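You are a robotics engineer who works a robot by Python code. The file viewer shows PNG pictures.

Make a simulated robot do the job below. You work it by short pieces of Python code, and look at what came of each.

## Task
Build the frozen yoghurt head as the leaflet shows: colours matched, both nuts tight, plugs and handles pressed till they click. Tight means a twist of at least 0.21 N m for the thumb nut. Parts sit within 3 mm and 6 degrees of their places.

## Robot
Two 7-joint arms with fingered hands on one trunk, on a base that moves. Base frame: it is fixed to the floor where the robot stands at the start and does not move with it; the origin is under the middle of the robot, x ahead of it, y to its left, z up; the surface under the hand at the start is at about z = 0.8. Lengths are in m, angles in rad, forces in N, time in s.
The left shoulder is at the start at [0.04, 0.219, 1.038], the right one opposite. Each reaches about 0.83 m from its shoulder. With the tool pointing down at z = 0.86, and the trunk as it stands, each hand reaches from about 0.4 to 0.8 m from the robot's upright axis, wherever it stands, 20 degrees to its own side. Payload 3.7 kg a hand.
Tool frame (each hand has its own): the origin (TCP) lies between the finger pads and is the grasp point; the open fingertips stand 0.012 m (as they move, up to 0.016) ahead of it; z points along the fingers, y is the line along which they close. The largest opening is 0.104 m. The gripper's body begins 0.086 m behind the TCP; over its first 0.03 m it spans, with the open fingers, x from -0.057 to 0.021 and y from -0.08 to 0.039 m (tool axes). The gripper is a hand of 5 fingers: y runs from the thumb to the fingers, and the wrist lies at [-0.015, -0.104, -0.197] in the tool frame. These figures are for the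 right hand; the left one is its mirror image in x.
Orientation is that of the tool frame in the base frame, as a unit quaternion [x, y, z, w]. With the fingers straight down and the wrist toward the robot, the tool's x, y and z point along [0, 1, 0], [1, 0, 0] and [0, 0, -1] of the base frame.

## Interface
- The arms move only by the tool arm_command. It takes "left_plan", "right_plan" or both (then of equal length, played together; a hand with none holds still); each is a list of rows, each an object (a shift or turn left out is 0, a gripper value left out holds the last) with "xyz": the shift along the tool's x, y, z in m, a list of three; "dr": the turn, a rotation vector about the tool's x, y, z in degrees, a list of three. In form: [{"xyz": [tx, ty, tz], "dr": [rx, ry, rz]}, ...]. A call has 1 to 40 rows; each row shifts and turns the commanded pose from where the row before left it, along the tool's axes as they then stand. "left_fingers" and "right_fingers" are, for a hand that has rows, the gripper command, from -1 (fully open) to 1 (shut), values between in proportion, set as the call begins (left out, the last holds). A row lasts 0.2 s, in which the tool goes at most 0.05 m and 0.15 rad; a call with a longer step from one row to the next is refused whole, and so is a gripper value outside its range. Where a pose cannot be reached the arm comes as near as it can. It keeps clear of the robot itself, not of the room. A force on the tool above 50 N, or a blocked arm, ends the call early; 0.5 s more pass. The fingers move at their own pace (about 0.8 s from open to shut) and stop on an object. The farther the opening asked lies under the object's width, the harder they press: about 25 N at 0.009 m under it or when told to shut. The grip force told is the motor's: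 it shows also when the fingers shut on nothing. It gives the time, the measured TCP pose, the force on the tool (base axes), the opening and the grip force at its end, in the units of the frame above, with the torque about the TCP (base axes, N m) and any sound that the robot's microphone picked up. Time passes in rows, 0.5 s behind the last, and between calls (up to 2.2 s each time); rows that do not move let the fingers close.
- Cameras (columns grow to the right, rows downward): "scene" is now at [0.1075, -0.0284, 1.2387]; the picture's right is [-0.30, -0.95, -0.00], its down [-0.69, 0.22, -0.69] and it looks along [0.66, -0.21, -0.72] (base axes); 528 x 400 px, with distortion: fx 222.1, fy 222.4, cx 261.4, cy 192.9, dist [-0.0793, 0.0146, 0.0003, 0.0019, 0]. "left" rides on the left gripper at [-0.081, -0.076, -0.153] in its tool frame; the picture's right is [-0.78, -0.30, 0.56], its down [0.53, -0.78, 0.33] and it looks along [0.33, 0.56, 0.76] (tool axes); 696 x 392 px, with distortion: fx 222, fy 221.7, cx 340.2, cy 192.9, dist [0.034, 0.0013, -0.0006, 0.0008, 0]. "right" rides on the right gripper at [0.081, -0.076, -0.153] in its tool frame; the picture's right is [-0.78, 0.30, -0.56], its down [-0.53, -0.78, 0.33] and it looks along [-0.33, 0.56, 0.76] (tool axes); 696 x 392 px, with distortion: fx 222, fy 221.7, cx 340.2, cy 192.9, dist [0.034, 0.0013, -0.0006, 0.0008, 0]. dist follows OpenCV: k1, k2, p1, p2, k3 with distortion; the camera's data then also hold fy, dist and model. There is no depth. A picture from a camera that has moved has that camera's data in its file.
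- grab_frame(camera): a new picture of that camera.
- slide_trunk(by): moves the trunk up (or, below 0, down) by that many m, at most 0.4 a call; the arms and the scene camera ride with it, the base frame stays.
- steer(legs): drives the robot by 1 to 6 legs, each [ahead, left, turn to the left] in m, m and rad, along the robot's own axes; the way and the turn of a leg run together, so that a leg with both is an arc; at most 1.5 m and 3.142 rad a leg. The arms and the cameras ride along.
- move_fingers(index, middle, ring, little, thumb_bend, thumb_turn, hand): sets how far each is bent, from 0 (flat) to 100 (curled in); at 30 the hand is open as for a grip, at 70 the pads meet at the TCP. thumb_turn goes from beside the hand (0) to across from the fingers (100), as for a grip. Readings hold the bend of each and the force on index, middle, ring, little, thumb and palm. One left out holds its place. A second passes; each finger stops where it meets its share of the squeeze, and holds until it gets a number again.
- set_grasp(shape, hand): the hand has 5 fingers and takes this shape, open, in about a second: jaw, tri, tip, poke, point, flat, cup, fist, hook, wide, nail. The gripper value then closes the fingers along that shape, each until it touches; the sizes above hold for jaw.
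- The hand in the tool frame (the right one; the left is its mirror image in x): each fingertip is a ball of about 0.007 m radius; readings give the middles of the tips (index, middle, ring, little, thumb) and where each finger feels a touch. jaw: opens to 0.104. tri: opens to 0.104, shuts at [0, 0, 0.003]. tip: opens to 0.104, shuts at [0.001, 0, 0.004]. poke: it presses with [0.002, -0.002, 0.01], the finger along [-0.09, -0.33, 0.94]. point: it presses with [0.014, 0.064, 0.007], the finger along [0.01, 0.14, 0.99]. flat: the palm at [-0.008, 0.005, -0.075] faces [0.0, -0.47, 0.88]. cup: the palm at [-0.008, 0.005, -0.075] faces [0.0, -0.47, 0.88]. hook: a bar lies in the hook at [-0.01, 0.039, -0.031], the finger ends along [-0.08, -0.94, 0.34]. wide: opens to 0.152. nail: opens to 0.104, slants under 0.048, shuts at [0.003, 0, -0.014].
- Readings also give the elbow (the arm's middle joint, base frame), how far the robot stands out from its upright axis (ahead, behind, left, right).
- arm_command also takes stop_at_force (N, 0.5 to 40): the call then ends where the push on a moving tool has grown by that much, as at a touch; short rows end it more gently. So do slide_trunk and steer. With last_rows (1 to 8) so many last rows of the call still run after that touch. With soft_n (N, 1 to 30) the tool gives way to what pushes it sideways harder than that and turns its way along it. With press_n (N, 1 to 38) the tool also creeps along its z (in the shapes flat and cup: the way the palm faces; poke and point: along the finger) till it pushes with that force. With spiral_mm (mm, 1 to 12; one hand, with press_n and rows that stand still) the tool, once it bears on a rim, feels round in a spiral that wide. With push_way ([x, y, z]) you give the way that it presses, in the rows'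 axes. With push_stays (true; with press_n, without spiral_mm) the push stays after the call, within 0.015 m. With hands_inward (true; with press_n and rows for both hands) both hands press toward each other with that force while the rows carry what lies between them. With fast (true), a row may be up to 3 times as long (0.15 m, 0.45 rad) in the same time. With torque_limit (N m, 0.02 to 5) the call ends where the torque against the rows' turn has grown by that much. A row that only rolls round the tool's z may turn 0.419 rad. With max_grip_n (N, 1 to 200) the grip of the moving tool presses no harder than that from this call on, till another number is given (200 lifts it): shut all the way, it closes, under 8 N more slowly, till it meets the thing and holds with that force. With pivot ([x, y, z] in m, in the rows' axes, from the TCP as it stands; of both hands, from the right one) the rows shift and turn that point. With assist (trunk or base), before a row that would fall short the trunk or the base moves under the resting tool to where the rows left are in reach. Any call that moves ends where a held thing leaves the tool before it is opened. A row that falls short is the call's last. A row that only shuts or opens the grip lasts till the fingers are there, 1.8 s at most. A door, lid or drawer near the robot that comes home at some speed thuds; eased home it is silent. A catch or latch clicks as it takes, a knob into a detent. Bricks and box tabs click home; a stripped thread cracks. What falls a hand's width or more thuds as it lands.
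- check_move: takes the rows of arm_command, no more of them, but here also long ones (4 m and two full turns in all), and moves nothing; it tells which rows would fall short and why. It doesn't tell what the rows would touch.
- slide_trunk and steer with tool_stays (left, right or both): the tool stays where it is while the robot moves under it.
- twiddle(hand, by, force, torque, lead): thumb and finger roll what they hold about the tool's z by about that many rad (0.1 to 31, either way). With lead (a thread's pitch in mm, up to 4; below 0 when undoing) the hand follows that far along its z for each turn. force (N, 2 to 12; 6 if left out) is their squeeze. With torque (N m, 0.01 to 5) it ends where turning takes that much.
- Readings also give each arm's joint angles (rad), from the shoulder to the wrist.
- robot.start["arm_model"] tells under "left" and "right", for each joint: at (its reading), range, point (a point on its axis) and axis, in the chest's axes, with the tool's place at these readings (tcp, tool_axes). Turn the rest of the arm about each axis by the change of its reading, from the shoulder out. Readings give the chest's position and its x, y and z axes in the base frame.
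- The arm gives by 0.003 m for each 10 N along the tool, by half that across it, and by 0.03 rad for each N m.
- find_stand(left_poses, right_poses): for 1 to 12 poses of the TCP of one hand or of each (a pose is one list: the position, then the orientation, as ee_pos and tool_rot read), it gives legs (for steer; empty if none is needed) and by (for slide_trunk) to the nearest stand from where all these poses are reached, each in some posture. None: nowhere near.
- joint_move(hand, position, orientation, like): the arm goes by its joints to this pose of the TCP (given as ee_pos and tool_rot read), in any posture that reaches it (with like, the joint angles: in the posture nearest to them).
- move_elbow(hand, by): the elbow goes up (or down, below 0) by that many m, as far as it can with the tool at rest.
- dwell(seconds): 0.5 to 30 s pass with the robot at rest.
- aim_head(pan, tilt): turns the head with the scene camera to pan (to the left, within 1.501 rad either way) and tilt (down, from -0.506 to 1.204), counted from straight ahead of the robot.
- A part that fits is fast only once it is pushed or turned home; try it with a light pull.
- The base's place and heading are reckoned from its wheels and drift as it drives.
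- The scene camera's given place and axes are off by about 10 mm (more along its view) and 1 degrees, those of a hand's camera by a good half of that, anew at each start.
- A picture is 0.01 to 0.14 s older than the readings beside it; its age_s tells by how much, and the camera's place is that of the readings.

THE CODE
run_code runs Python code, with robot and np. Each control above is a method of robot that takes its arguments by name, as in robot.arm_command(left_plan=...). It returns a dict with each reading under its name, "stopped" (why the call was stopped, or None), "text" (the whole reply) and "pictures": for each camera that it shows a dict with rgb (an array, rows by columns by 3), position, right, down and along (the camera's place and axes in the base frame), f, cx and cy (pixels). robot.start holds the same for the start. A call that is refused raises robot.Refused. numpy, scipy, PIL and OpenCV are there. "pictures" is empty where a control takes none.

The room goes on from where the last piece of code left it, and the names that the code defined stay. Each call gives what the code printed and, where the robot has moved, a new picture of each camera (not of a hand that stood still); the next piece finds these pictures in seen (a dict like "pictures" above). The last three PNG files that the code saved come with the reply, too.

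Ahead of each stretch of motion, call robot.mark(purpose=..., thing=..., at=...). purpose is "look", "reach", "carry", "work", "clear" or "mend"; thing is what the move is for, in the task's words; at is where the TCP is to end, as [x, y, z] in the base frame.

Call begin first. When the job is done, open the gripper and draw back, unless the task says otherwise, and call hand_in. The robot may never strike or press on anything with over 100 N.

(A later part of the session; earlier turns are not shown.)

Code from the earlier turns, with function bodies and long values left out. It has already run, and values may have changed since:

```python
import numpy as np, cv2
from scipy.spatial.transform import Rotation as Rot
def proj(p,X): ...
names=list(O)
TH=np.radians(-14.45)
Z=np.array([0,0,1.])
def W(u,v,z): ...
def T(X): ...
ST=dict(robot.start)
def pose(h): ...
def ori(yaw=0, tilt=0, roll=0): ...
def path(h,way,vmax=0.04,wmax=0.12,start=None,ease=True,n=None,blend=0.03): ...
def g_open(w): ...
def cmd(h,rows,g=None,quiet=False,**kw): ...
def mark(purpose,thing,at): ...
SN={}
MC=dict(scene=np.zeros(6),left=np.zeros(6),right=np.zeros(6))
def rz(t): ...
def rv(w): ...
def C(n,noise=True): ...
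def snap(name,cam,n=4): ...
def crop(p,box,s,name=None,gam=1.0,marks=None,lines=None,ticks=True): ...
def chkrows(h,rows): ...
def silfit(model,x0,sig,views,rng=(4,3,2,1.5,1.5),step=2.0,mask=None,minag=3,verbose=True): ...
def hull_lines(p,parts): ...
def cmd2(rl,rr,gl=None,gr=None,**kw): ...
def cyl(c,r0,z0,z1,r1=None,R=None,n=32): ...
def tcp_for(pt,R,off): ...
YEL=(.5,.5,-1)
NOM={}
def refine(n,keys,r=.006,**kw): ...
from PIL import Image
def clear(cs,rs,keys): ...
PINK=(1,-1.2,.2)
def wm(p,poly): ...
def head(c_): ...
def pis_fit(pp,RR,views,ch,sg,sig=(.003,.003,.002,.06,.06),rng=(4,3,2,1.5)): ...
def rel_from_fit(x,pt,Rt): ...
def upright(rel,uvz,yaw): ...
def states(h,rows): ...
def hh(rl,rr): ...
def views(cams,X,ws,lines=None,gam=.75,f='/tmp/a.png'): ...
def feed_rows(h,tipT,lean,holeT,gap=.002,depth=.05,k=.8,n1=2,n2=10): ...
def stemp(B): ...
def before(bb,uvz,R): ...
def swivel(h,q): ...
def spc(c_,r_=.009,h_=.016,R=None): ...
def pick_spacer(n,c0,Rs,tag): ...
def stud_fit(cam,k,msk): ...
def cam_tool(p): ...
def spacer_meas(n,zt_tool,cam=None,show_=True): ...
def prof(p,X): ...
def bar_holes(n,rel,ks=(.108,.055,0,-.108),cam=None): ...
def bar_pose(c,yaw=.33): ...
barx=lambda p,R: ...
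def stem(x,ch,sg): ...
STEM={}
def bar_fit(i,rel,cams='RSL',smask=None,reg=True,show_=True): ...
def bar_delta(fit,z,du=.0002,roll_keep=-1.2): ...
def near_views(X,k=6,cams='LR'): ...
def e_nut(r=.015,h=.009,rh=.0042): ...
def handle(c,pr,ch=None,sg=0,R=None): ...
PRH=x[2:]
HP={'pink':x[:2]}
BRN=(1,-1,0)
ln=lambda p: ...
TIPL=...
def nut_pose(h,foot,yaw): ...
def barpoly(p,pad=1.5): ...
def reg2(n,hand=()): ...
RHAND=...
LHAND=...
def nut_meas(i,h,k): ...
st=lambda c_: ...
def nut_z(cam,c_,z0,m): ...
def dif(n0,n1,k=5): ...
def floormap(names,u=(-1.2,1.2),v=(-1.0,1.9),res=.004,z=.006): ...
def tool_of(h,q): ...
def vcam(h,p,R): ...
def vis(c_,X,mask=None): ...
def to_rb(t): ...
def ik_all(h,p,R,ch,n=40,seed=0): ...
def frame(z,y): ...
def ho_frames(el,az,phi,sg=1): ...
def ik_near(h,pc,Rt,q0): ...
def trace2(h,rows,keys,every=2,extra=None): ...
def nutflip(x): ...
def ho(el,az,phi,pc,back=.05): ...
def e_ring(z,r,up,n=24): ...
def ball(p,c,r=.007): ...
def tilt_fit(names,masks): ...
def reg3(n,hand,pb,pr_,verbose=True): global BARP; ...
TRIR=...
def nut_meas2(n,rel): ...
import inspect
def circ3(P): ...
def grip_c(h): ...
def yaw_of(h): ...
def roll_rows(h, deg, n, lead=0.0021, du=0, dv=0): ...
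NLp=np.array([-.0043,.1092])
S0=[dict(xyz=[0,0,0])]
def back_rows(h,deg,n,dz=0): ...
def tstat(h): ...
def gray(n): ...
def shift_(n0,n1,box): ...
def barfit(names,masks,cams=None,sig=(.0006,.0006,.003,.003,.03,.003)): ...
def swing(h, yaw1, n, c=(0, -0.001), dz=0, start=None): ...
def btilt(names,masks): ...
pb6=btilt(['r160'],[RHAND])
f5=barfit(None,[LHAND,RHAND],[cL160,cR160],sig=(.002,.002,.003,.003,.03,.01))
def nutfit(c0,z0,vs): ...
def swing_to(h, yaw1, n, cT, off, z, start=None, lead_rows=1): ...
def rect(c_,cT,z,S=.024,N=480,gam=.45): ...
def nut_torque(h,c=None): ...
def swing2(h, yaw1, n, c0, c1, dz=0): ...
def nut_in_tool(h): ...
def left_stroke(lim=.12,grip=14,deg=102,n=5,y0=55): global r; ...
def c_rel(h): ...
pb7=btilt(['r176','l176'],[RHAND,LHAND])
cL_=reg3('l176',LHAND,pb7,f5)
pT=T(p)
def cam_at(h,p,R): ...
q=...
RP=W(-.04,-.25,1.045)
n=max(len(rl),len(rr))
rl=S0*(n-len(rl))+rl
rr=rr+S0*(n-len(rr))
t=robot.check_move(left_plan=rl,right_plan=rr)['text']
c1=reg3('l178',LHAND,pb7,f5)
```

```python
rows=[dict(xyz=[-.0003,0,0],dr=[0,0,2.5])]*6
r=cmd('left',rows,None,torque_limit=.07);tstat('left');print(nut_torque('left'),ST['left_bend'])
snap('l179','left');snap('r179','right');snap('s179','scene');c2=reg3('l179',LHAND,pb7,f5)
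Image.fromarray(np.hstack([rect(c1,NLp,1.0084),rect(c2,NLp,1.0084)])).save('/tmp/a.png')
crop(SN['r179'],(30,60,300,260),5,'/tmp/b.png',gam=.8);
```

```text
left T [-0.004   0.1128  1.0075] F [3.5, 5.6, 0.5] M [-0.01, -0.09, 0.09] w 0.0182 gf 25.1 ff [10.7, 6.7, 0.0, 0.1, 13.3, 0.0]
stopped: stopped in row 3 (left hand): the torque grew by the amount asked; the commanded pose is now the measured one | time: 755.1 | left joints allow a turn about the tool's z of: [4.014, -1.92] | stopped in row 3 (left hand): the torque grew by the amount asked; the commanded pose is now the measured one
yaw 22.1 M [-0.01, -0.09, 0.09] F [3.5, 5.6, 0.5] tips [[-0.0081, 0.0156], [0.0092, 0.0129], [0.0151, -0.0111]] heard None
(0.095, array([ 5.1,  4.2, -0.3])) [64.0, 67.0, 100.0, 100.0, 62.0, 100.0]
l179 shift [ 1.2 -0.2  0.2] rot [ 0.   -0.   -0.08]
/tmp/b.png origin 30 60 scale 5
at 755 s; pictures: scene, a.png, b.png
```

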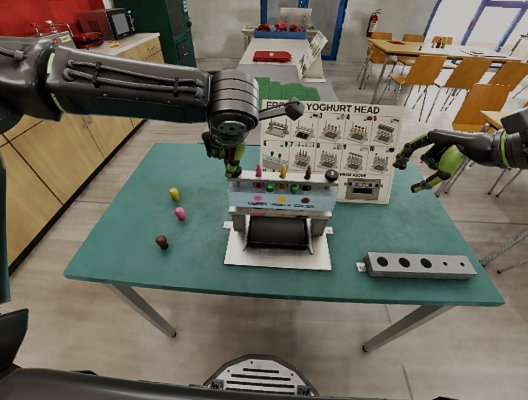

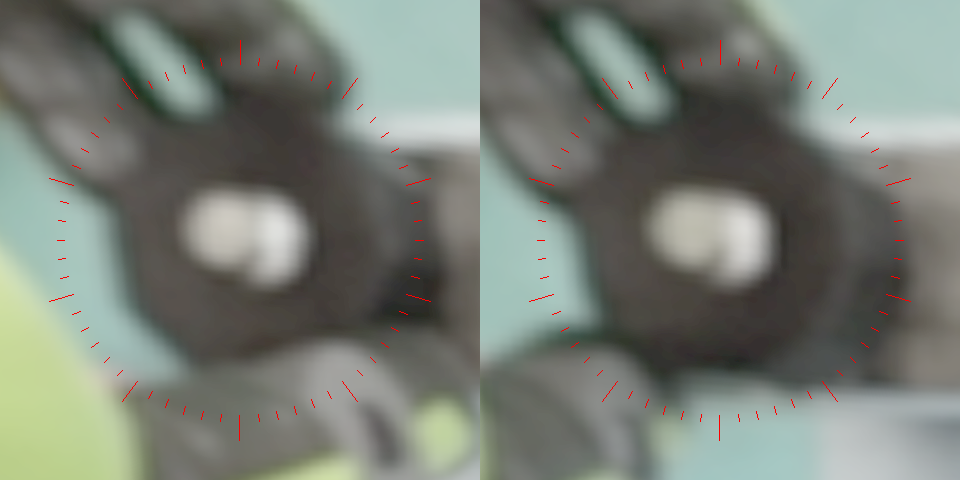

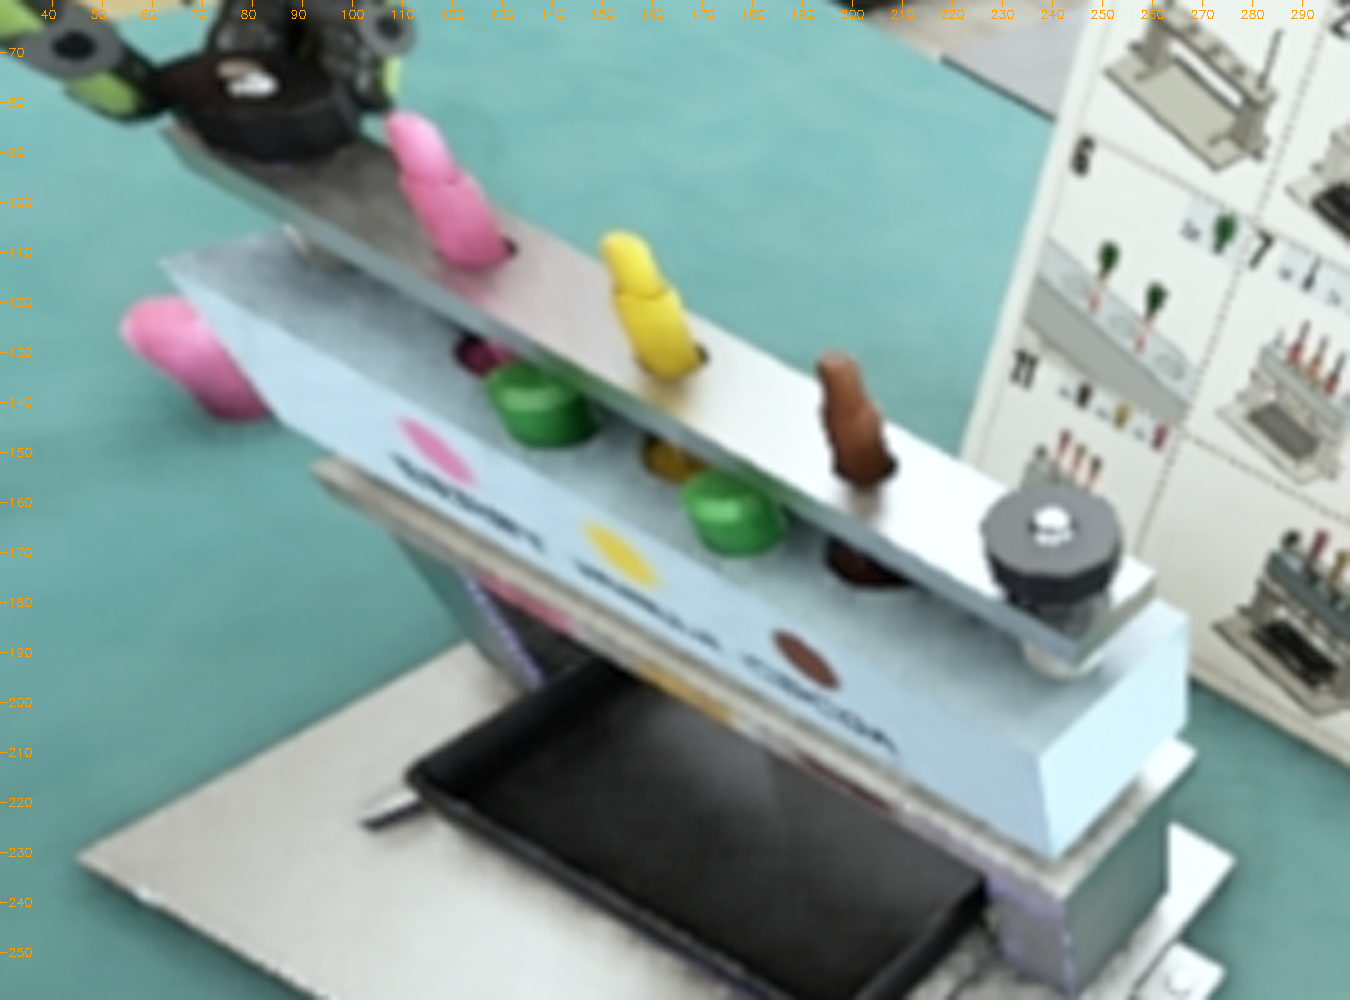

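```python
print(HP,PRH)
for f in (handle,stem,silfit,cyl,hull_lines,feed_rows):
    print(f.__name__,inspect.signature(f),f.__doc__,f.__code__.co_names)
print(STEM)
def show_h(n,c,w=28):
    return C(n),W(*c[:2],.82),w
ims=[]
for n in('l178','l166','l151','s179'):
    for k in HP:
        c=HP[k] if isinstance(HP,dict) else k
        p=C(n);uv=proj(p,W(c[0],c[1],.82)).astype(int);w_=20;x0=int(np.clip(uv[0]-w_,0,p['rgb'].shape[1]-2*w_));y0=int(np.clip(uv[1]-w_,0,p['rgb'].shape[0]-2*w_))
        ims.append(crop(p,(x0,y0,x0+2*w_,y0+2*w_),8,None,gam=.8,ticks=False))
Image.fromarray(np.vstack([np.hstack([ims[3*i+j] for i in range(4)]) for j in range(3)])).save('/tmp/a.png')
crop(C('r162'),(60,160,160,240),12,'/tmp/b.png',gam=.9);
```

```text
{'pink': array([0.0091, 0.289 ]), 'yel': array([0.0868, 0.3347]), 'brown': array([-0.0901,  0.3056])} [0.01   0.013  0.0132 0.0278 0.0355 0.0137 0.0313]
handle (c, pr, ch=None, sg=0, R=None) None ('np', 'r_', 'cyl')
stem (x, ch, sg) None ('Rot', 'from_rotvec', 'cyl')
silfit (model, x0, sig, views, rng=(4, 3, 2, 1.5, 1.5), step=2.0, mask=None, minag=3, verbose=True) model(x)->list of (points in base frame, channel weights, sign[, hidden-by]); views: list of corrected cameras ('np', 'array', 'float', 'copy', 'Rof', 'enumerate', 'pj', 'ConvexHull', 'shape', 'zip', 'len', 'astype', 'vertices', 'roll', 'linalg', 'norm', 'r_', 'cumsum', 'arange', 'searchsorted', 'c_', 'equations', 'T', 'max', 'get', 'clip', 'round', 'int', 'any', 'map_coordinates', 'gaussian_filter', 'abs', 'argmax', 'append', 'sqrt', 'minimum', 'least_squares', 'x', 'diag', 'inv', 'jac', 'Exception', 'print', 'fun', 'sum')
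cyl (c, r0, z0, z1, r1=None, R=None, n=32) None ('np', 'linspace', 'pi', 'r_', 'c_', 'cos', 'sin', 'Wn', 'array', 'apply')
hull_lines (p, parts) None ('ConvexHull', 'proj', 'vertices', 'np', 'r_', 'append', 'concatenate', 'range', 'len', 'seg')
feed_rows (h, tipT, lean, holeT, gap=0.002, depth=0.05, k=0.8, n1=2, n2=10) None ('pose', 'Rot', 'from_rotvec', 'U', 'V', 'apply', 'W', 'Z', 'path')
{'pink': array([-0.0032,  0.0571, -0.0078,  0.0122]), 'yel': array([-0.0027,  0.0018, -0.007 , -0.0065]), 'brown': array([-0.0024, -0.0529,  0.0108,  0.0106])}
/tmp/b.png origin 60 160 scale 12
at 755 s; pictures: a.png, b.png
```

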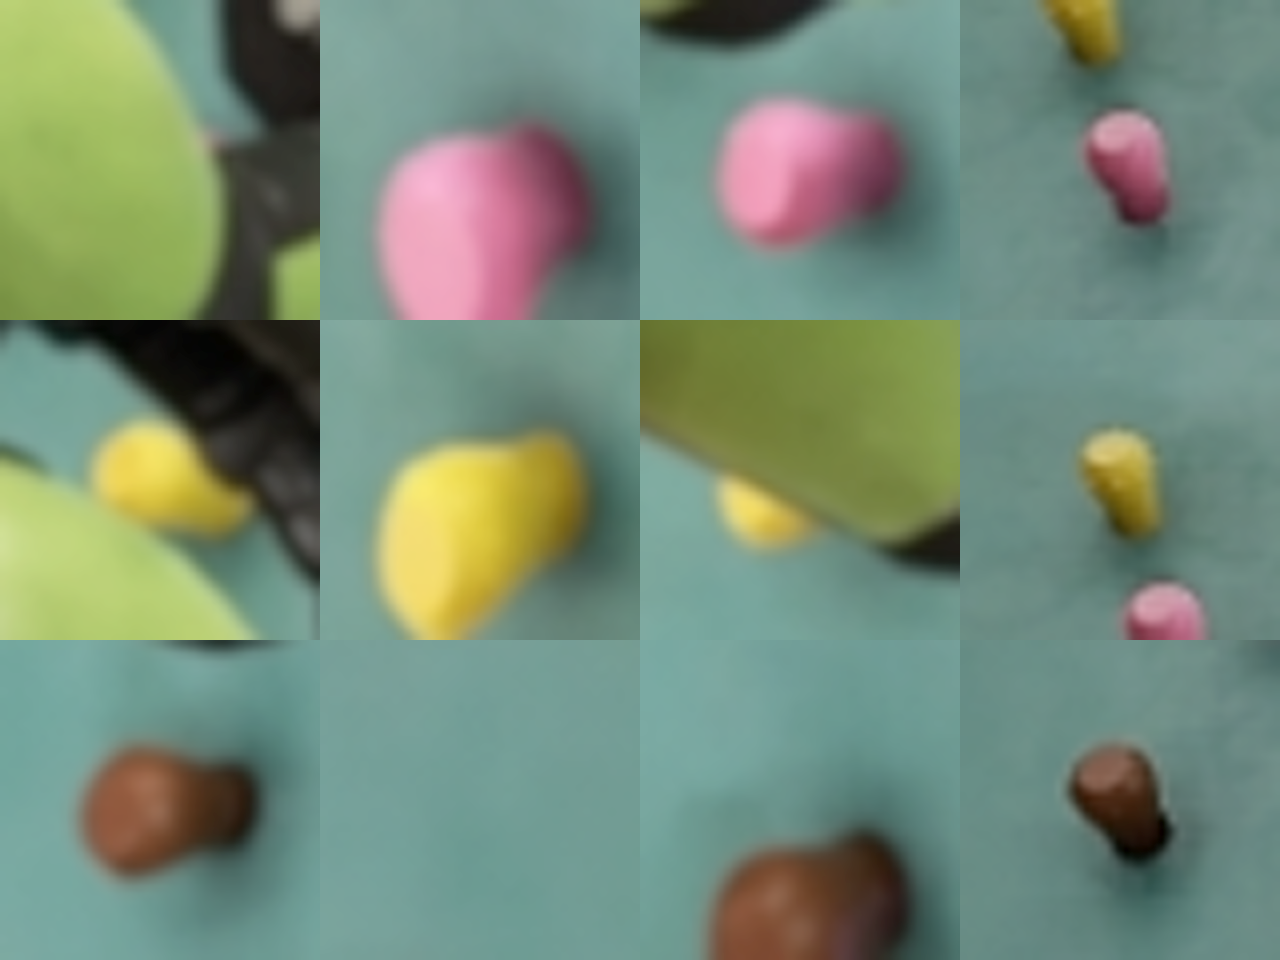

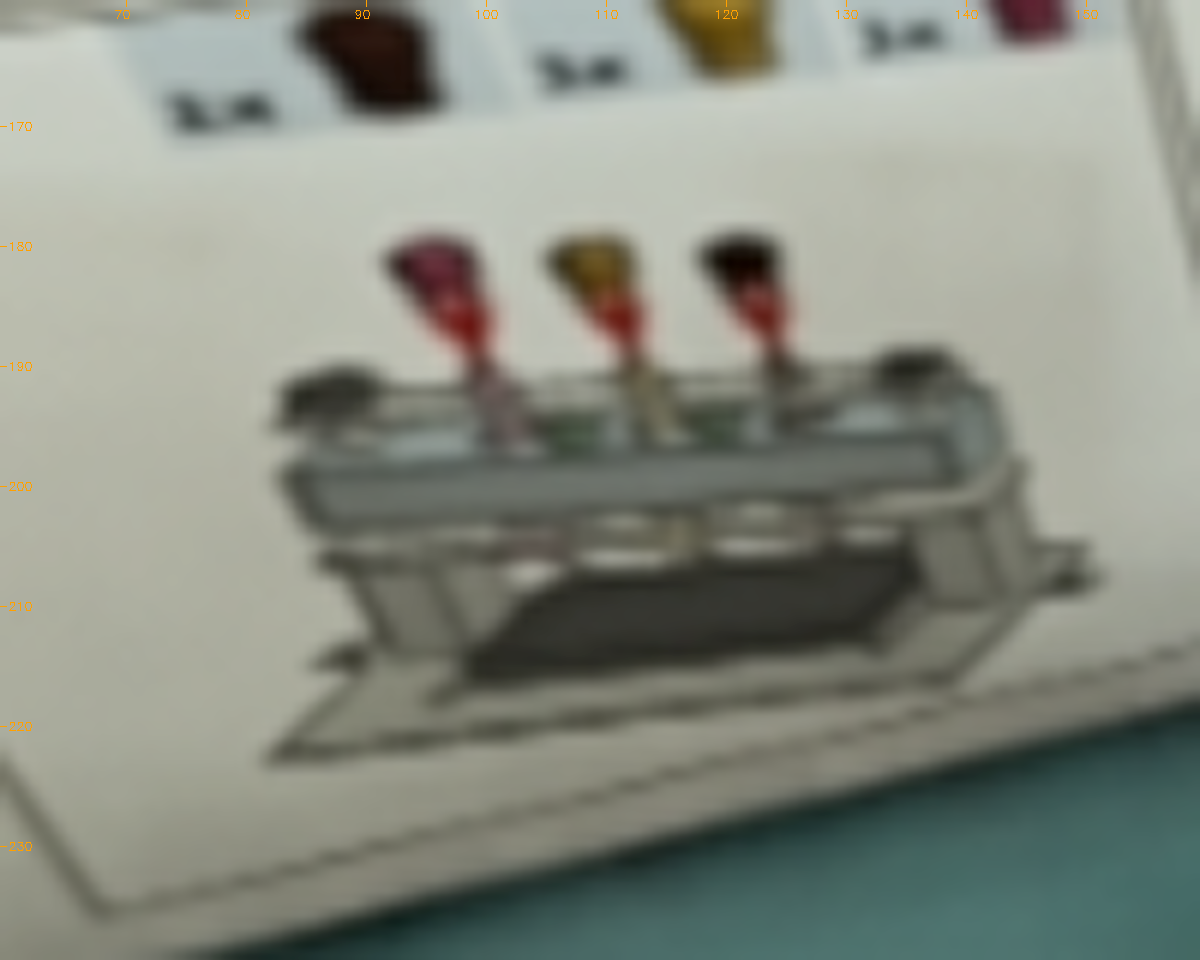

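```python
for part in handle(HP['pink'],PRH,PINK,1):
    P_=np.array([T(x) for x in part[0]]);rr_=np.hypot(P_[:,0]-HP['pink'][0],P_[:,1]-HP['pink'][1]);print(sorted(set(zip(np.round(P_[:,2]-.801,4),np.round(rr_,4)))),part[1:])
print(PINK,YEL,BRN)
def hmodel(c,pr,ch,sg,R=None):
    # c: foot (u,v,z); pr: r0,z1,r1,z2,z3,r2,h
    r0,z1,r1,z2,z3,r2,h=pr;c=np.array(c,float);Rz=(R.apply(Z) if R is not None else Z)
    a=np.linspace(0,2*np.pi,32,endpoint=False);ring=np.c_[np.cos(a),np.sin(a),0*a];ring=R.apply(ring) if R is not None else ring;o=W(*c)
    f=lambda *zr:np.vstack([o+Rz*z+ring*r_ for z,r_ in zr])
    return [(f((0,r0),(z1,r0)),ch,sg),(f((z1,r0),(z2,r1),(z3,r1),(h,r2)),ch,sg)]
CH=dict(pink=(PINK,1),yel=(YEL,1),brown=(BRN,1))
names=['l151','l153','l156','l154','l161','l175','l178','r150','r161','r171','s179']
for n in names:
    p=C(n);print(n,{k:np.round(proj(p,W(*HP[k],.82))).astype(int).tolist() for k in HP})
```

```text
Traceback (most recent call last):
  File "code332", line 1, in <module>
    for part in handle(HP['pink'],PRH,PINK,1):
                ~~~~~~^^^^^^^^^^^^^^^^^^^^^^^
  File "code210", line 3, in handle
    head=np.r_[cyl(c,r0,zn,z1,r1=r1,R=R),cyl(c,r1,z2,h,r1=r2,R=R)]
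               ~~~^^^^^^^^^^^^^^^^^^^^^^
  File "code40", line 15, in cyl
    return Wn(np.array(c)+(R.apply(P_) if R is not None else P_))
              ~~~~~~~~~~~^^~~~~~~~~~~~~~~~~~~~~~~~~~~~~~~~~~~~~~
ValueError: operands could not be broadcast together with shapes (2,) (64,3)
at 755 s; pictures: none, as the robot has not moved
```

```python
for part in handle((*HP['pink'],.801),PRH,PINK,1):
    P_=np.array([T(x) for x in part[0]]);rr_=np.hypot(P_[:,0]-HP['pink'][0],P_[:,1]-HP['pink'][1]);print(sorted(set(zip(np.round(P_[:,2]-.801,4).tolist(),np.round(rr_,4).tolist()))),part[1:])
print(PINK,YEL,BRN)
def hmodel(c,pr,ch,sg,R=None):
    r0,z1,r1,z2,z3,r2,h=pr;c=np.array(c,float);Rz=(R.apply(Z) if R is not None else Z)
    a=np.linspace(0,2*np.pi,32,endpoint=False);ring=np.c_[np.cos(a),np.sin(a),0*a];ring=R.apply(ring) if R is not None else ring;o=W(*c)
    f=lambda *zr:np.vstack([o+Rz*z+ring*r_ for z,r_ in zr])
    return [(f((0,r0),(z1,r0)),ch,sg),(f((z1,r0),(z2,r1),(z3,r1),(h,r2)),ch,sg)]
CH=dict(pink=(PINK,1),yel=(YEL,1),brown=(BRN,1))
names=['l151','l153','l156','l154','l161','l175','l178','r150','r161','r171','s179']
for n in names:
    p=C(n);print(n,{k:np.round(proj(p,W(*HP[k],.82))).astype(int).tolist() for k in HP})
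```

```text
[(0.0, 0.01), (0.013, 0.01)] ((1, -1.2, 0.2), 1)
[(0.013, 0.01), (0.0278, 0.0132), (0.0313, 0.0137), (0.0355, 0.0132)] ((1, -1.2, 0.2), 1)
(1, -1.2, 0.2) (0.5, 0.5, -1) (1, -1, 0)
l151 {'pink': [325, 313], 'yel': [295, 286], 'brown': [342, 387]}
l153 {'pink': [342, 211], 'yel': [344, 174], 'brown': [315, 248]}
l156 {'pink': [332, 210], 'yel': [333, 172], 'brown': [305, 251]}
l154 {'pink': [327, 325], 'yel': [293, 302], 'brown': [352, 403]}
l161 {'pink': [336, 203], 'yel': [340, 164], 'brown': [307, 241]}
l175 {'pink': [321, 293], 'yel': [296, 263], 'brown': [327, 363]}
l178 {'pink': [321, 253], 'yel': [308, 218], 'brown': [309, 309]}
r150 {'pink': [201, 36], 'yel': [240, 26], 'brown': [114, 5]}
r161 {'pink': [199, 45], 'yel': [237, 35], 'brown': [112, 16]}
r171 {'pink': [145, 27], 'yel': [189, 12], 'brown': [26, -5]}
s179 {'pink': [180, 214], 'yel': [174, 194], 'brown': [162, 242]}
at 755 s; pictures: none, as the robot has not moved
```

```python
RG={}
for n,pb_ in(('l151',pb6),('l153',pb6),('l154',pb6),('l161',pb6),('l165',pb6),('l175',pb7),('l178',pb7),('r150',pb6),('r161',pb6),('r171',pb7)):
    RG[n]=reg3(n,LHAND if n[0]=='l' else RHAND,pb_,f5,verbose=False)
refine('s179',[]);RG['s179']=C('s179')
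VW=dict(pink=['l151','l154','l175','r150','r161','r171','s179'],yel=['l154','l153','l161','l165','s179'],brown=['l175','l178','r161','s179'])
pr0=np.array([.01,.013,.0135,.026,.032,.0105,.038])
HF={}
for k in HP:
    x=silfit(lambda x:hmodel((x[0],x[1],.801),x[2:],*CH[k]),np.r_[HP[k],pr0],np.r_[.004,.004,.001,.003,.001,.003,.003,.002,.003],[RG[n] for n in VW[k]]);HF[k]=x if not isinstance(x,tuple) else x[0];print(k,np.round(HF[k],4))
ims=[]
for k in HP:
    row=[]
    for n in (VW[k]*2)[:5]:
        p=RG[n];x=HF[k];uv=proj(p,W(x[0],x[1],.82)).astype(int);w_=18;x0=int(np.clip(uv[0]-w_,0,p['rgb'].shape[1]-2*w_));y0=int(np.clip(uv[1]-w_,0,p['rgb'].shape[0]-2*w_))
        row.append(crop(p,(x0,y0,x0+2*w_,y0+2*w_),8,None,gam=.8,ticks=False,lines=hull_lines(p,hmodel((x[0],x[1],.801),x[2:],*CH[k]))))
    ims.append(np.hstack(row))
Image.fromarray(np.vstack(ims)).save('/tmp/a.png')
```

```text
s179 refined on 20 [-0.1 -0.1 -0.  -0.1  0.1 -0.4]
fit [0.0038 0.2917 0.0088 0.013  0.0143 0.026  0.0316 0.0105 0.038 ] 
  sd [0.0014 0.0033 0.0008 0.003  0.0008 0.003  0.0028 0.002  0.003 ] pts 12 inl 11
pink [0.0038 0.2917 0.0088 0.013  0.0143 0.026  0.0316 0.0105 0.038 ]
Traceback (most recent call last):
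  File "code334", line 9, in <module>
    x=silfit(lambda x:hmodel((x[0],x[1],.801),x[2:],*CH[k]),np.r_[HP[k],pr0],np.r_[.004,.004,.001,.003,.001,.003,.003,.002,.003],[RG[n] for n in VW[k]]);HF[k]=x if not isinstance(x,tuple) else x[0];print(k,np.round(HF[k],4))
  File "code32", line 32, in silfit
    s=least_squares(f,x,x_scale=sig);x=s.x
  File "code32", line 30, in f
    r=np.concatenate(r);r=np.sign(r)*np.sqrt(np.log1p(r*r))
ValueError: need at least one array to concatenate
at 755 s; pictures: none, as the robot has not moved
```

```python
def hviews(HF):
    ims=[]
    for k in HP:
        row=[]
        for n in (VW[k]*2)[:5]:
            p=RG[n];x=HF[k];uv=proj(p,W(x[0],x[1],.82)).astype(int);w_=18;x0=int(np.clip(uv[0]-w_,0,p['rgb'].shape[1]-2*w_));y0=int(np.clip(uv[1]-w_,0,p['rgb'].shape[0]-2*w_))
            row.append(crop(p,(x0,y0,x0+2*w_,y0+2*w_),8,None,gam=.8,ticks=False,lines=hull_lines(p,hmodel((x[0],x[1],.801),x[2:],*CH[k]))))
        ims.append(np.hstack(row))
    Image.fromarray(np.vstack(ims)).save('/tmp/a.png')
hviews({k:np.r_[HP[k],pr0] for k in HP})
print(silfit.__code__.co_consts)
print(RG['l151'].keys())
```

```text
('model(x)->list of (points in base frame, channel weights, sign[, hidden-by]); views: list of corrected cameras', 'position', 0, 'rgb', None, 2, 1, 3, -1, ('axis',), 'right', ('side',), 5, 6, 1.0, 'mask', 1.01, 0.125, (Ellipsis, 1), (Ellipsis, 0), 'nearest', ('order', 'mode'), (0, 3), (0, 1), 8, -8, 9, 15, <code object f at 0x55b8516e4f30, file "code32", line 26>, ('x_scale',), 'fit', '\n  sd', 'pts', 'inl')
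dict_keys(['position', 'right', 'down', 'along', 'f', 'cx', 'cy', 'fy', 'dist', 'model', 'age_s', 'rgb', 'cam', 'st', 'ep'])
at 755 s; pictures: a.png
```

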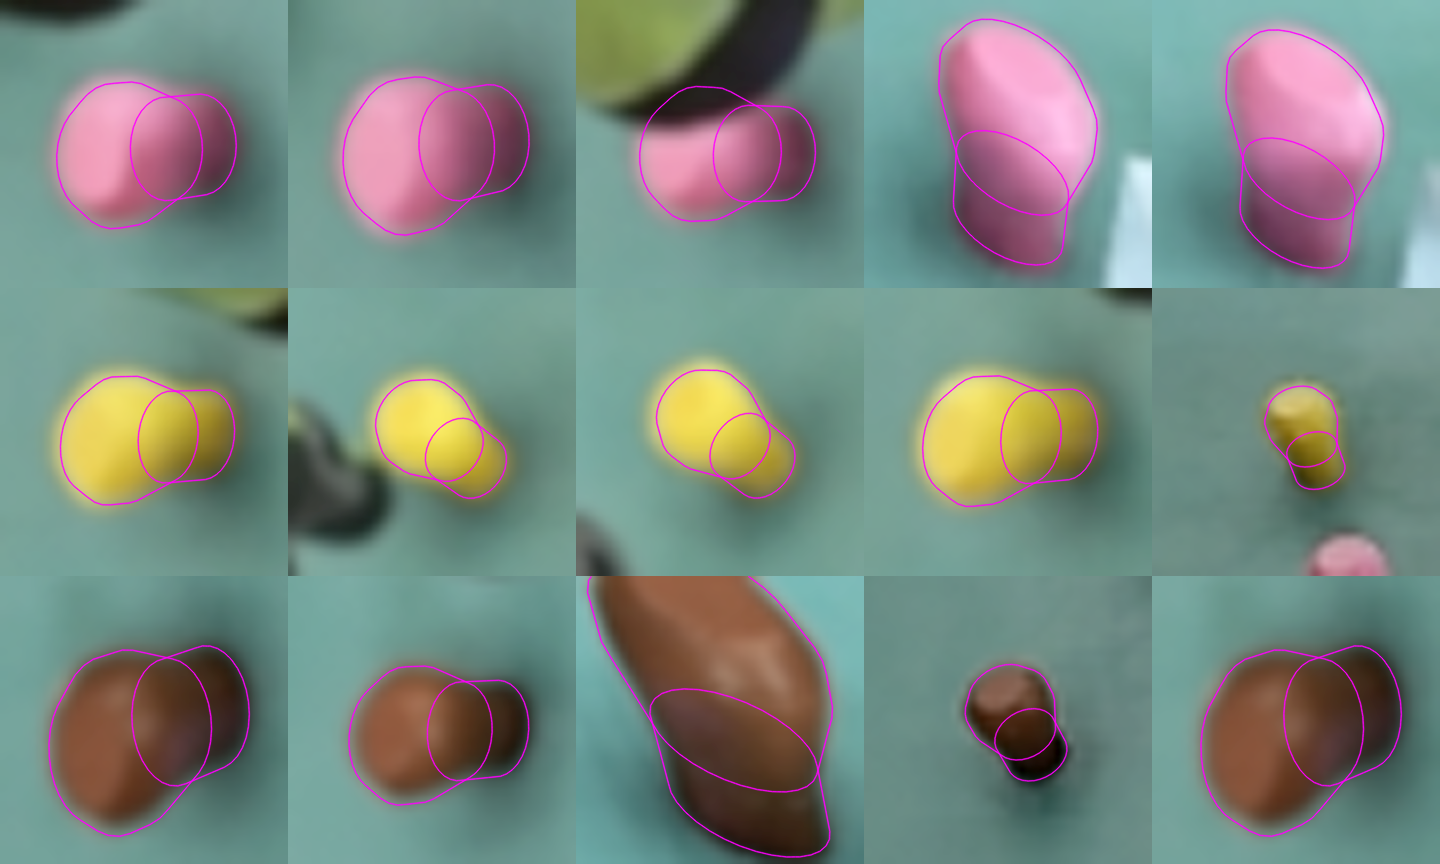

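```python
CH=dict(pink=(PINK,-1),yel=(YEL,-1),brown=(BRN,-1));VW['pink']=['l151','l154','r150','r161','r171','s179']
for k in HP:
    x=silfit(lambda x:hmodel((x[0],x[1],.801),x[2:],*CH[k]),np.r_[HP[k],pr0],np.r_[.004,.004,.001,.003,.001,.003,.003,.002,.003],[RG[n] for n in VW[k]]);HF[k]=x;print(k,np.round(HF[k],4))
hviews(HF)
```

```text
fit [0.009  0.288  0.0098 0.0117 0.0134 0.0286 0.0344 0.0102 0.0396] 
  sd [0.0001 0.0002 0.0001 0.0016 0.0001 0.001  0.0005 0.0005 0.0006] pts 197 inl 186
pink [0.009  0.288  0.0098 0.0117 0.0134 0.0286 0.0344 0.0102 0.0396]
fit [0.0871 0.334  0.0091 0.0133 0.0131 0.0291 0.0342 0.0107 0.039 ] 
  sd [0.0002 0.0003 0.0002 0.0024 0.0002 0.0015 0.0009 0.0008 0.001 ] pts 114 inl 112
yel [0.0871 0.334  0.0091 0.0133 0.0131 0.0291 0.0342 0.0107 0.039 ]
fit [-0.0897  0.3051  0.0097  0.0118  0.0129  0.0274  0.0325  0.0107  0.0375] 
  sd [0.0001 0.0003 0.0002 0.002  0.0002 0.0014 0.0009 0.0007 0.0011] pts 112 inl 95
brown [-0.0897  0.3051  0.0097  0.0118  0.0129  0.0274  0.0325  0.0107  0.0375]
at 755 s; pictures: a.png
```

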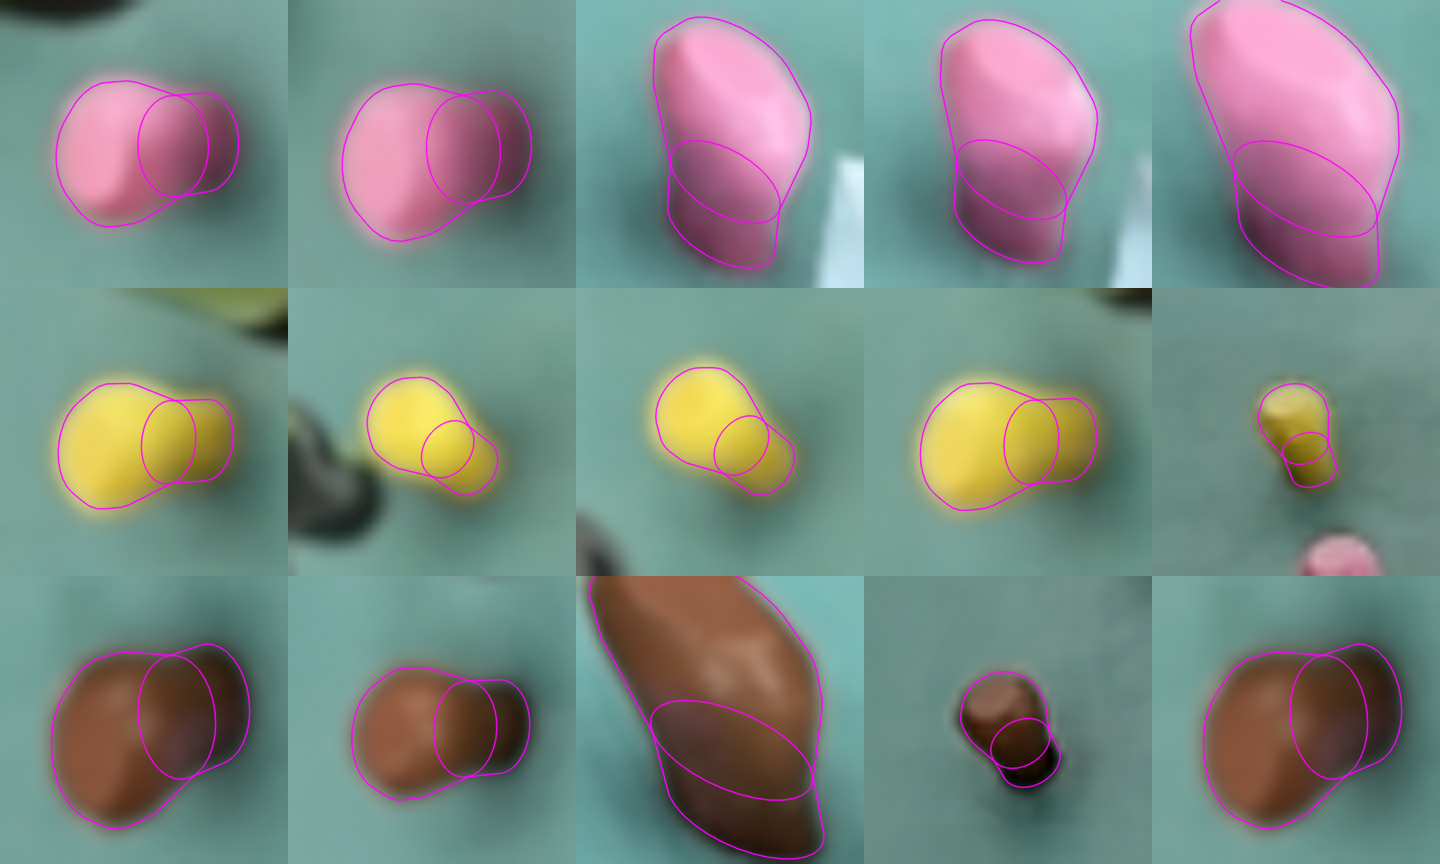

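```python
PH=np.array([.0097,.012,.0133,.0287,.034,.0105,.039])
HC={k:HF[k][:2].copy() for k in HF}
ZG=.801+.0312+.0037
def to_handle(k,yaw,first):
    p,R=pose('left');pT=T(p);Rg=ori(yaw);tg=tcp_for((*HC[k],ZG),Rg,[0,-.001,0]);t=T(tg)
    way=first+[(W(t[0]*.75+pT[0]*.25,t[1]-.035,1.0),Rg),(tg+Z*.06,Rg),(tg,Rg)]
    return path('left',way,vmax=.04,wmax=.12,blend=.03),tg
p,R=pose('left');pT=T(p)
rows,tg=to_handle('brown',-5,[(W(pT[0],pT[1],1.04),R),(W(-.03,.2,1.04),ori(8))])
rows=S0*2+rows
print(len(rows),chkrows('left',rows));trace2('left',rows,['stems','nuts','bar','block','handles','table'],every=1)
```

```text
13 every row is in reach
left fingertips at the last pose, as now bent (base frame): [[0.479, 0.241, 0.831], [0.482, 0.258, 0.833], [0.472, 0.28, 0.901], [0.474, 0.292, 0.906], [0.461, 0.272, 0.837]]
0 [ 2.13  0.4  -1.9   1.9   1.38 -1.51  1.82] 0.0 [0.3  0.33 0.15] {'stems': (0.039, 12), 'nuts': (0.008, 12), 'bar': (0.008, 18), 'block': (0.029, 15), 'handles': (0.208, 18), 'table': (0.193, 15)}
1 [ 2.13  0.4  -1.9   1.9   1.38 -1.51  1.82] 0.0 [0.3  0.33 0.15] {'stems': (0.039, 12), 'nuts': (0.008, 12), 'bar': (0.008, 18), 'block': (0.029, 15), 'handles': (0.208, 18), 'table': (0.193, 15)}
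2 [ 2.16  0.41 -1.87  1.87  1.42 -1.52  1.78] 0.0 [0.29 0.33 0.16] {'stems': (0.04, 12), 'nuts': (0.009, 12), 'bar': (0.022, 18), 'block': (0.047, 15), 'handles': (0.222, 18), 'table': (0.211, 15)}
3 [ 2.19  0.51 -1.86  1.93  1.42 -1.5   1.68] 0.0 [0.27 0.36 0.16] {'stems': (0.067, 12), 'nuts': (0.023, 15), 'bar': (0.035, 15), 'block': (0.061, 15), 'handles': (0.221, 18), 'table': (0.225, 15)}
4 [ 2.21  0.69 -1.86  2.04  1.41 -1.44  1.53] 0.0 [0.25 0.41 0.15] {'stems': (0.105, 15), 'nuts': (0.045, 15), 'bar': (0.053, 15), 'block': (0.074, 15), 'handles': (0.205, 18), 'table': (0.225, 15)}
5 [ 2.21  0.85 -1.87  2.12  1.39 -1.37  1.37] 0.0 [0.22 0.45 0.13] {'stems': (0.133, 15), 'nuts': (0.072, 15), 'bar': (0.075, 15), 'block': (0.09, 15), 'handles': (0.188, 18), 'table': (0.219, 15)}
6 [ 2.2   1.02 -1.89  2.2   1.36 -1.31  1.22] 0.0 [0.19 0.48 0.1 ] {'stems': (0.159, 16), 'nuts': (0.098, 16), 'bar': (0.097, 15), 'block': (0.105, 15), 'handles': (0.168, 18), 'table': (0.203, 18)}
7 [ 2.18  1.17 -1.92  2.26  1.34 -1.24  1.04] 0.0 [0.16 0.51 0.08] {'stems': (0.181, 16), 'nuts': (0.12, 16), 'bar': (0.118, 16), 'block': (0.122, 15), 'handles': (0.146, 18), 'table': (0.182, 18)}
8 [ 2.13  1.26 -1.96  2.31  1.25 -1.2   1.03] 0.0 [0.14 0.52 0.06] {'stems': (0.195, 17), 'nuts': (0.135, 17), 'bar': (0.132, 17), 'block': (0.133, 16), 'handles': (0.114, 12), 'table': (0.15, 18)}
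9 [ 2.06  1.32 -2.01  2.35  1.13 -1.14  1.04] 0.0 [0.13 0.52 0.04] {'stems': (0.207, 10), 'nuts': (0.148, 8), 'bar': (0.144, 8), 'block': (0.143, 17), 'handles': (0.078, 12), 'table': (0.114, 15)}
10 [ 1.98  1.36 -2.07  2.36  1.   -1.07  1.06] 0.0 [0.12 0.53 0.02] {'stems': (0.211, 10), 'nuts': (0.163, 8), 'bar': (0.156, 8), 'block': (0.151, 8), 'handles': (0.044, 12), 'table': (0.078, 18)}
11 [ 1.88  1.35 -2.12  2.34  0.85 -0.99  1.13] 0.0 [0.12 0.53 0.02] {'stems': (0.209, 10), 'nuts': (0.166, 10), 'bar': (0.162, 10), 'block': (0.153, 8), 'handles': (0.012, 12), 'table': (0.04, 15)}
12 [ 1.82  1.34 -2.14  2.33  0.77 -0.96  1.18] 0.0 [0.13 0.53 0.01] {'stems': (0.209, 10), 'nuts': (0.167, 10), 'bar': (0.161, 10), 'block': (0.151, 10), 'handles': (0.009, 12), 'table': (0.021, 15)}
min clearance 0.008 end [ 1.82  1.34 -2.14  2.33  0.77 -0.96  1.18]
at 755 s; pictures: scene
```

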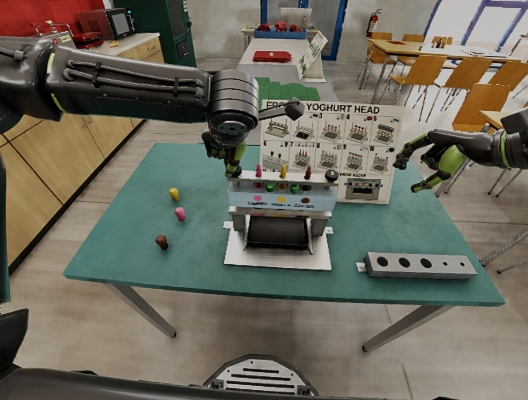

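```python
def to_handle(k,yaw,first,hov=.024):
    p,R=pose('left');pT=T(p);Rg=ori(yaw);tg=tcp_for((*HC[k],ZG),Rg,[0,-.001,0]);t=T(tg)
    way=first+[(W(t[0]*.75+pT[0]*.25,t[1]-.035,1.0),Rg),(tg+Z*.07,Rg),(tg+Z*hov,Rg)]
    return path('left',way,vmax=.036,wmax=.12,blend=.03),tg
rows,tg=to_handle('brown',-5,[(W(pT[0],pT[1],1.04),R),(W(-.03,.2,1.04),ori(8))]);rows=S0*2+rows
mark('reach','brown handle',tg)
r=cmd('left',rows,g_open(.046))
def see_handle(n,k):
    snap(n,'left');cam=C(n);pt,Rt=cam_tool(cam)
    x=silfit(lambda x:hmodel((x[0],x[1],.801),PH,*CH[k]),HC[k],np.r_[.004,.004],[wm(cam,TRIL)])
    c=W(x[0],x[1],.801+.0312);print('tcp',np.round(T(pt),4),'band centre in tool',np.round(Rt.inv().apply(c-pt),4))
    views([cam],W(x[0],x[1],.82),[45],lambda p:hull_lines(p,hmodel((x[0],x[1],.801),PH,*CH[k])),gam=.75)
    return Rt.inv().apply(c-pt)
print(TIPL,TRIR);TRIL=TIPL
cb=see_handle('l180','brown')
```

```text
left T [-0.0885  0.3012  0.859 ] F [0.5, -0.1, -0.2] M [0.02, 0.01, 0.02] w 0.047 gf 0.0 ff [0.0, 0.0, 0.1, 0.0, 0.1, 0.1]
stopped: None | time: 759.8 | left joints allow a turn about the tool's z of: [3.84, -1.92]
[[(322, 195), (345, 200), (346, 218), (336, 223), (320, 214)], [(364, 258), (356, 243), (340, 243), (322, 250), (305, 215), (250, 215), (250, 300), (356, 290)]] [[(330, 205), (375, 195), (372, 222), (361, 234), (352, 223), (337, 226)], [(324, 262), (332, 251), (345, 253), (366, 258), (380, 215), (440, 215), (440, 300), (330, 290)]]
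fit [-0.0897  0.3061] 
  sd [0.0001 0.0002] pts 33 inl 30
tcp [-0.088   0.3027  0.8595] band centre in tool [ 0.0034 -0.0021  0.0273]
origin 313 200 scale 7;
at 760 s; pictures: scene, left, a.png
```

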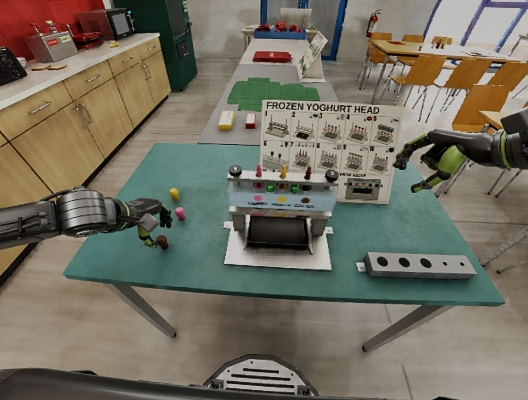

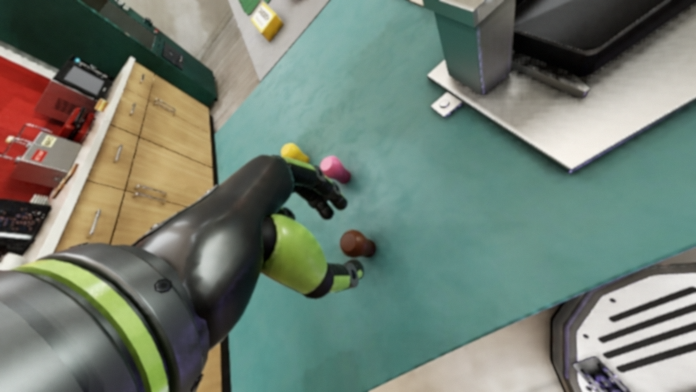

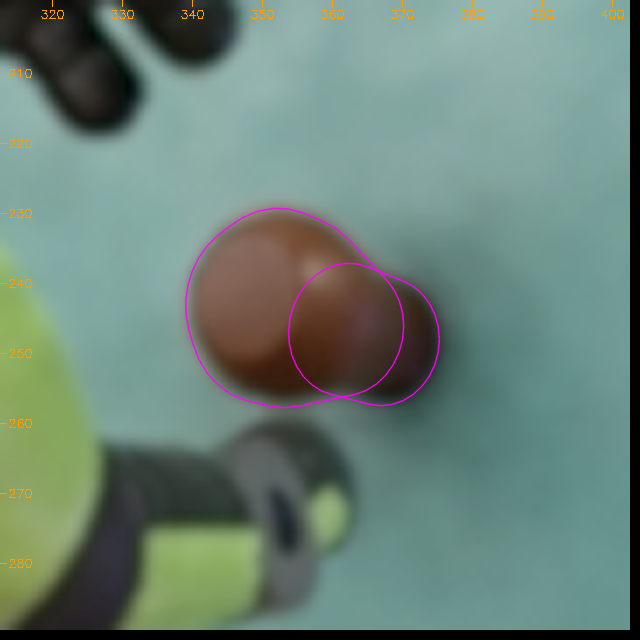

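```python
def grab_handle(cb):
    global r
    d=cb-np.array([0,-.001,.0033])
    r=cmd('left',[dict(xyz=[d[0]*.5,d[1]*.5,d[2]*.3]),dict(xyz=[d[0]*.5,d[1]*.5,d[2]*.4]),dict(xyz=[0,0,d[2]*.3])],g_open(.04))
    r=cmd('left',S0*3,1,max_grip_n=7);grip_c('left');print(ST['left_touch'])
grab_handle(cb)
def held(n,k,x0=None,others=(),cam=None):
    cam=cam or C(n);pt,Rt=cam_tool(cam);c=np.array([*nut_in_tool('left'),.0033])
    def mod(x):
        R_=Rot.from_rotvec(Rt.apply([x[3],x[4],0]))*Rt*Rot.from_euler('x',np.pi);band=pt+Rt.apply(x[:3]);return hmodel(T(band-R_.apply(Z)*.0312),PH,*CH[k],R=R_)
    x=silfit(mod,np.r_[c,0,0] if x0 is None else x0,np.r_[.0007,.0007,.002,.06,.06],[wm(cam,TRIL)]+list(others))
    R_=Rot.from_rotvec(Rt.apply([x[3],x[4],0]))*Rt*Rot.from_euler('x',np.pi);foot=pt+Rt.apply(x[:3])-R_.apply(Z)*.0312
    print('foot',np.round(T(foot),4),'axis lean u,v deg',np.round(np.degrees((rz(-TH)@R_.apply(Z))[:2]),1),'foot in tool',np.round(Rt.inv().apply(foot-pt),4))
    return x,foot,R_,mod
snap('l181','left');xh,foot,Rh,mod=held('l181','brown')
views([C('l181')],foot+Z*.02,[40],lambda p:hull_lines(p,mod(xh)),gam=.7)
```

```text
left T [-0.0883  0.3046  0.8346] F [0.9, 0.2, 0.0] M [0.03, -0.01, 0.0] w 0.0386 gf 0.0 ff [0.0, 0.0, 0.0, 0.0, 0.1, 0.1]
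stopped: None | time: 761.3 | left joints allow a turn about the tool's z of: [3.84, -1.92]
left T [-0.0882  0.3047  0.8346] F [-0.9, -0.1, -0.8] M [-0.02, -0.02, -0.02] w 0.0237 gf 5.2 ff [1.3, 1.8, 0.1, 0.0, 3.1, 0.0]
stopped: None | time: 763.0 | left joints allow a turn about the tool's z of: [3.84, -1.92]
touch (array([0.0007, 0.0009]), np.float64(0.013727463870326098)) tips (array([0.0015, 0.0002]), np.float64(0.019313551232333415))
[[-0.0068, 0.0124, 0.0027], [0.0066, 0.0133, 0.0029], None, None, [-0.0001, -0.0128, 0.0034]]
fit [0.0008 0.0008 0.0052 0.012  0.0197] 
  sd [0.0004 0.0005 0.0008 0.015  0.0101] pts 29 inl 27
foot [-0.09    0.3056  0.7982] axis lean u,v deg [ 0.5 -0.7] foot in tool [0.0014 0.0004 0.0364]
origin 307 197 scale 8;
at 763 s; pictures: scene, left, a.png
```

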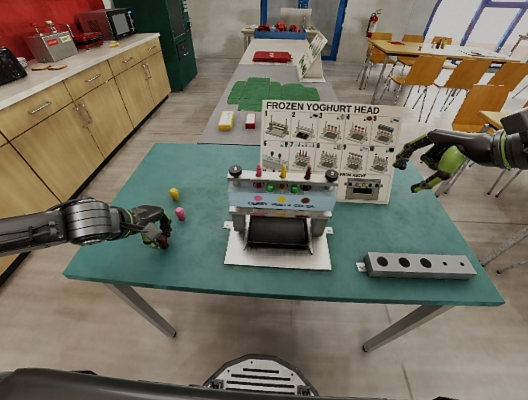

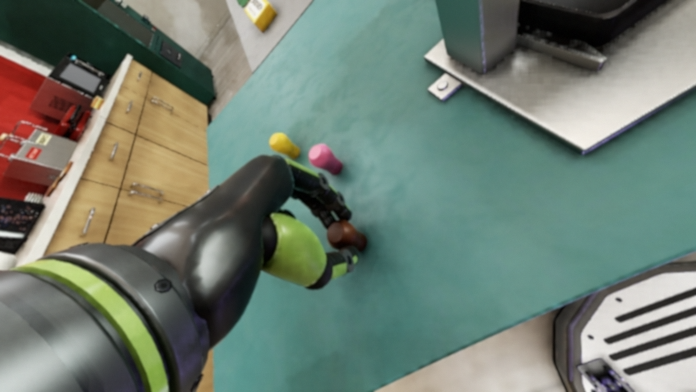

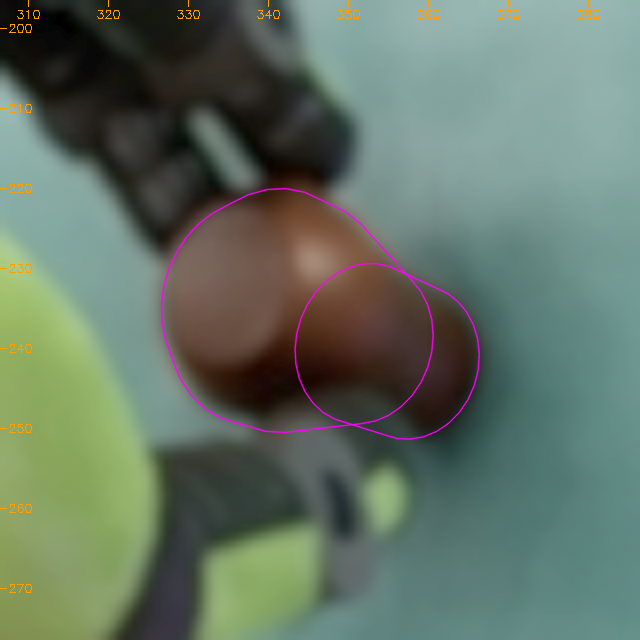

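```python
def carry_handle(k,yaw=-5,gap=.007,ftool=None):
    global r
    p,R=pose('left');pT=T(p);Rg=ori(yaw);f=ftool;s=STEM[k]
    tg=tcp_for((s[0],s[1],1.0236+gap),Rg,f);t=T(tg)
    way=[(W(pT[0],pT[1],.90),R),(W(pT[0]*.5-.035,.21,1.075),Rg),(W(-.03,t[1]+.025,1.085),Rg),(tg+Z*.012,Rg),(tg,Rg)]
    if t[1]>.03: way=[(W(pT[0],pT[1],.90),R),(W(pT[0]*.5-.015,.21,1.07),Rg),(W(-.012,t[1]+.035,1.088),Rg),(tg+Z*.012,Rg),(tg,Rg)]
    rows=S0+path('left',way,vmax=.036,wmax=.12,blend=.03)
    print(len(rows),chkrows('left',rows)[:60]);hh(rows,S0*len(rows));trace2('left',rows,['stems','nuts','bar','block'],every=0)
    print('foot clearance',min(min(v[0] for v in clear(np.array([T(p_+R_.apply(f-[0,0,.008]))]),np.array([.012]),['stems','nuts','bar','block']).values()) for p_,R_ in states('left',rows)[:-2]))
    return rows,tg
rows,tg=carry_handle('brown',ftool=np.array([.001,.0003,.0336]))
```

```text
18 every row is in reach
left fingertips at the last pose, as n
hand to hand [0.46 0.45 0.45 0.43 0.4  0.38 0.36 0.34 0.32 0.29 0.26 0.23 0.19 0.16 0.13 0.09 0.08 0.07]
min clearance 0.037 end [ 2.14  0.07 -1.73  1.53  1.51 -1.34  1.38]
foot clearance 0.033
at 763 s; pictures: scene
```

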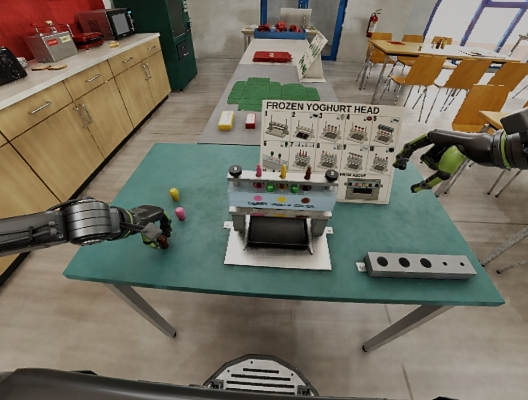

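```python
mark('carry','brown handle',tg)
r=cmd('left',rows,1,max_grip_n=18);grip_c('left');print(ST['left_touch'])
snap('l182','left');snap('r182','right')
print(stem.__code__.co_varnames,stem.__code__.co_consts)
cL_=reg3('l182',LHAND,pb7,f5);cR_=reg3('r182',RHAND,pb7,f5)
views([cL_,cR_],W(*STEM['brown'][:2],1.035),[40,40],lambda p:hull_lines(p,stem(STEM['brown'],BRN,-1)),gam=.7)
```

```text
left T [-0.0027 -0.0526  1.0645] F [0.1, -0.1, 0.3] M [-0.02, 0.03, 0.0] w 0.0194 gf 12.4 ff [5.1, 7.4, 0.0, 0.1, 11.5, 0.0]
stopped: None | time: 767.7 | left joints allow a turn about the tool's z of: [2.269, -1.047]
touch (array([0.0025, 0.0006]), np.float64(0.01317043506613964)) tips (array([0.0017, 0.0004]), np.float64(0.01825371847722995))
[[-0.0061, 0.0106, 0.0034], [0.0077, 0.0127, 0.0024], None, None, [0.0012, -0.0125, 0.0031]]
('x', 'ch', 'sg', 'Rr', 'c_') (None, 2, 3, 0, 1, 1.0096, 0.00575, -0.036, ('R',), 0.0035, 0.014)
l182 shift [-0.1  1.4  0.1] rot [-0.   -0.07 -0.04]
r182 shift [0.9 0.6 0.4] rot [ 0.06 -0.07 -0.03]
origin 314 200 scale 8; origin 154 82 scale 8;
at 768 s; pictures: scene, left, a.png
```

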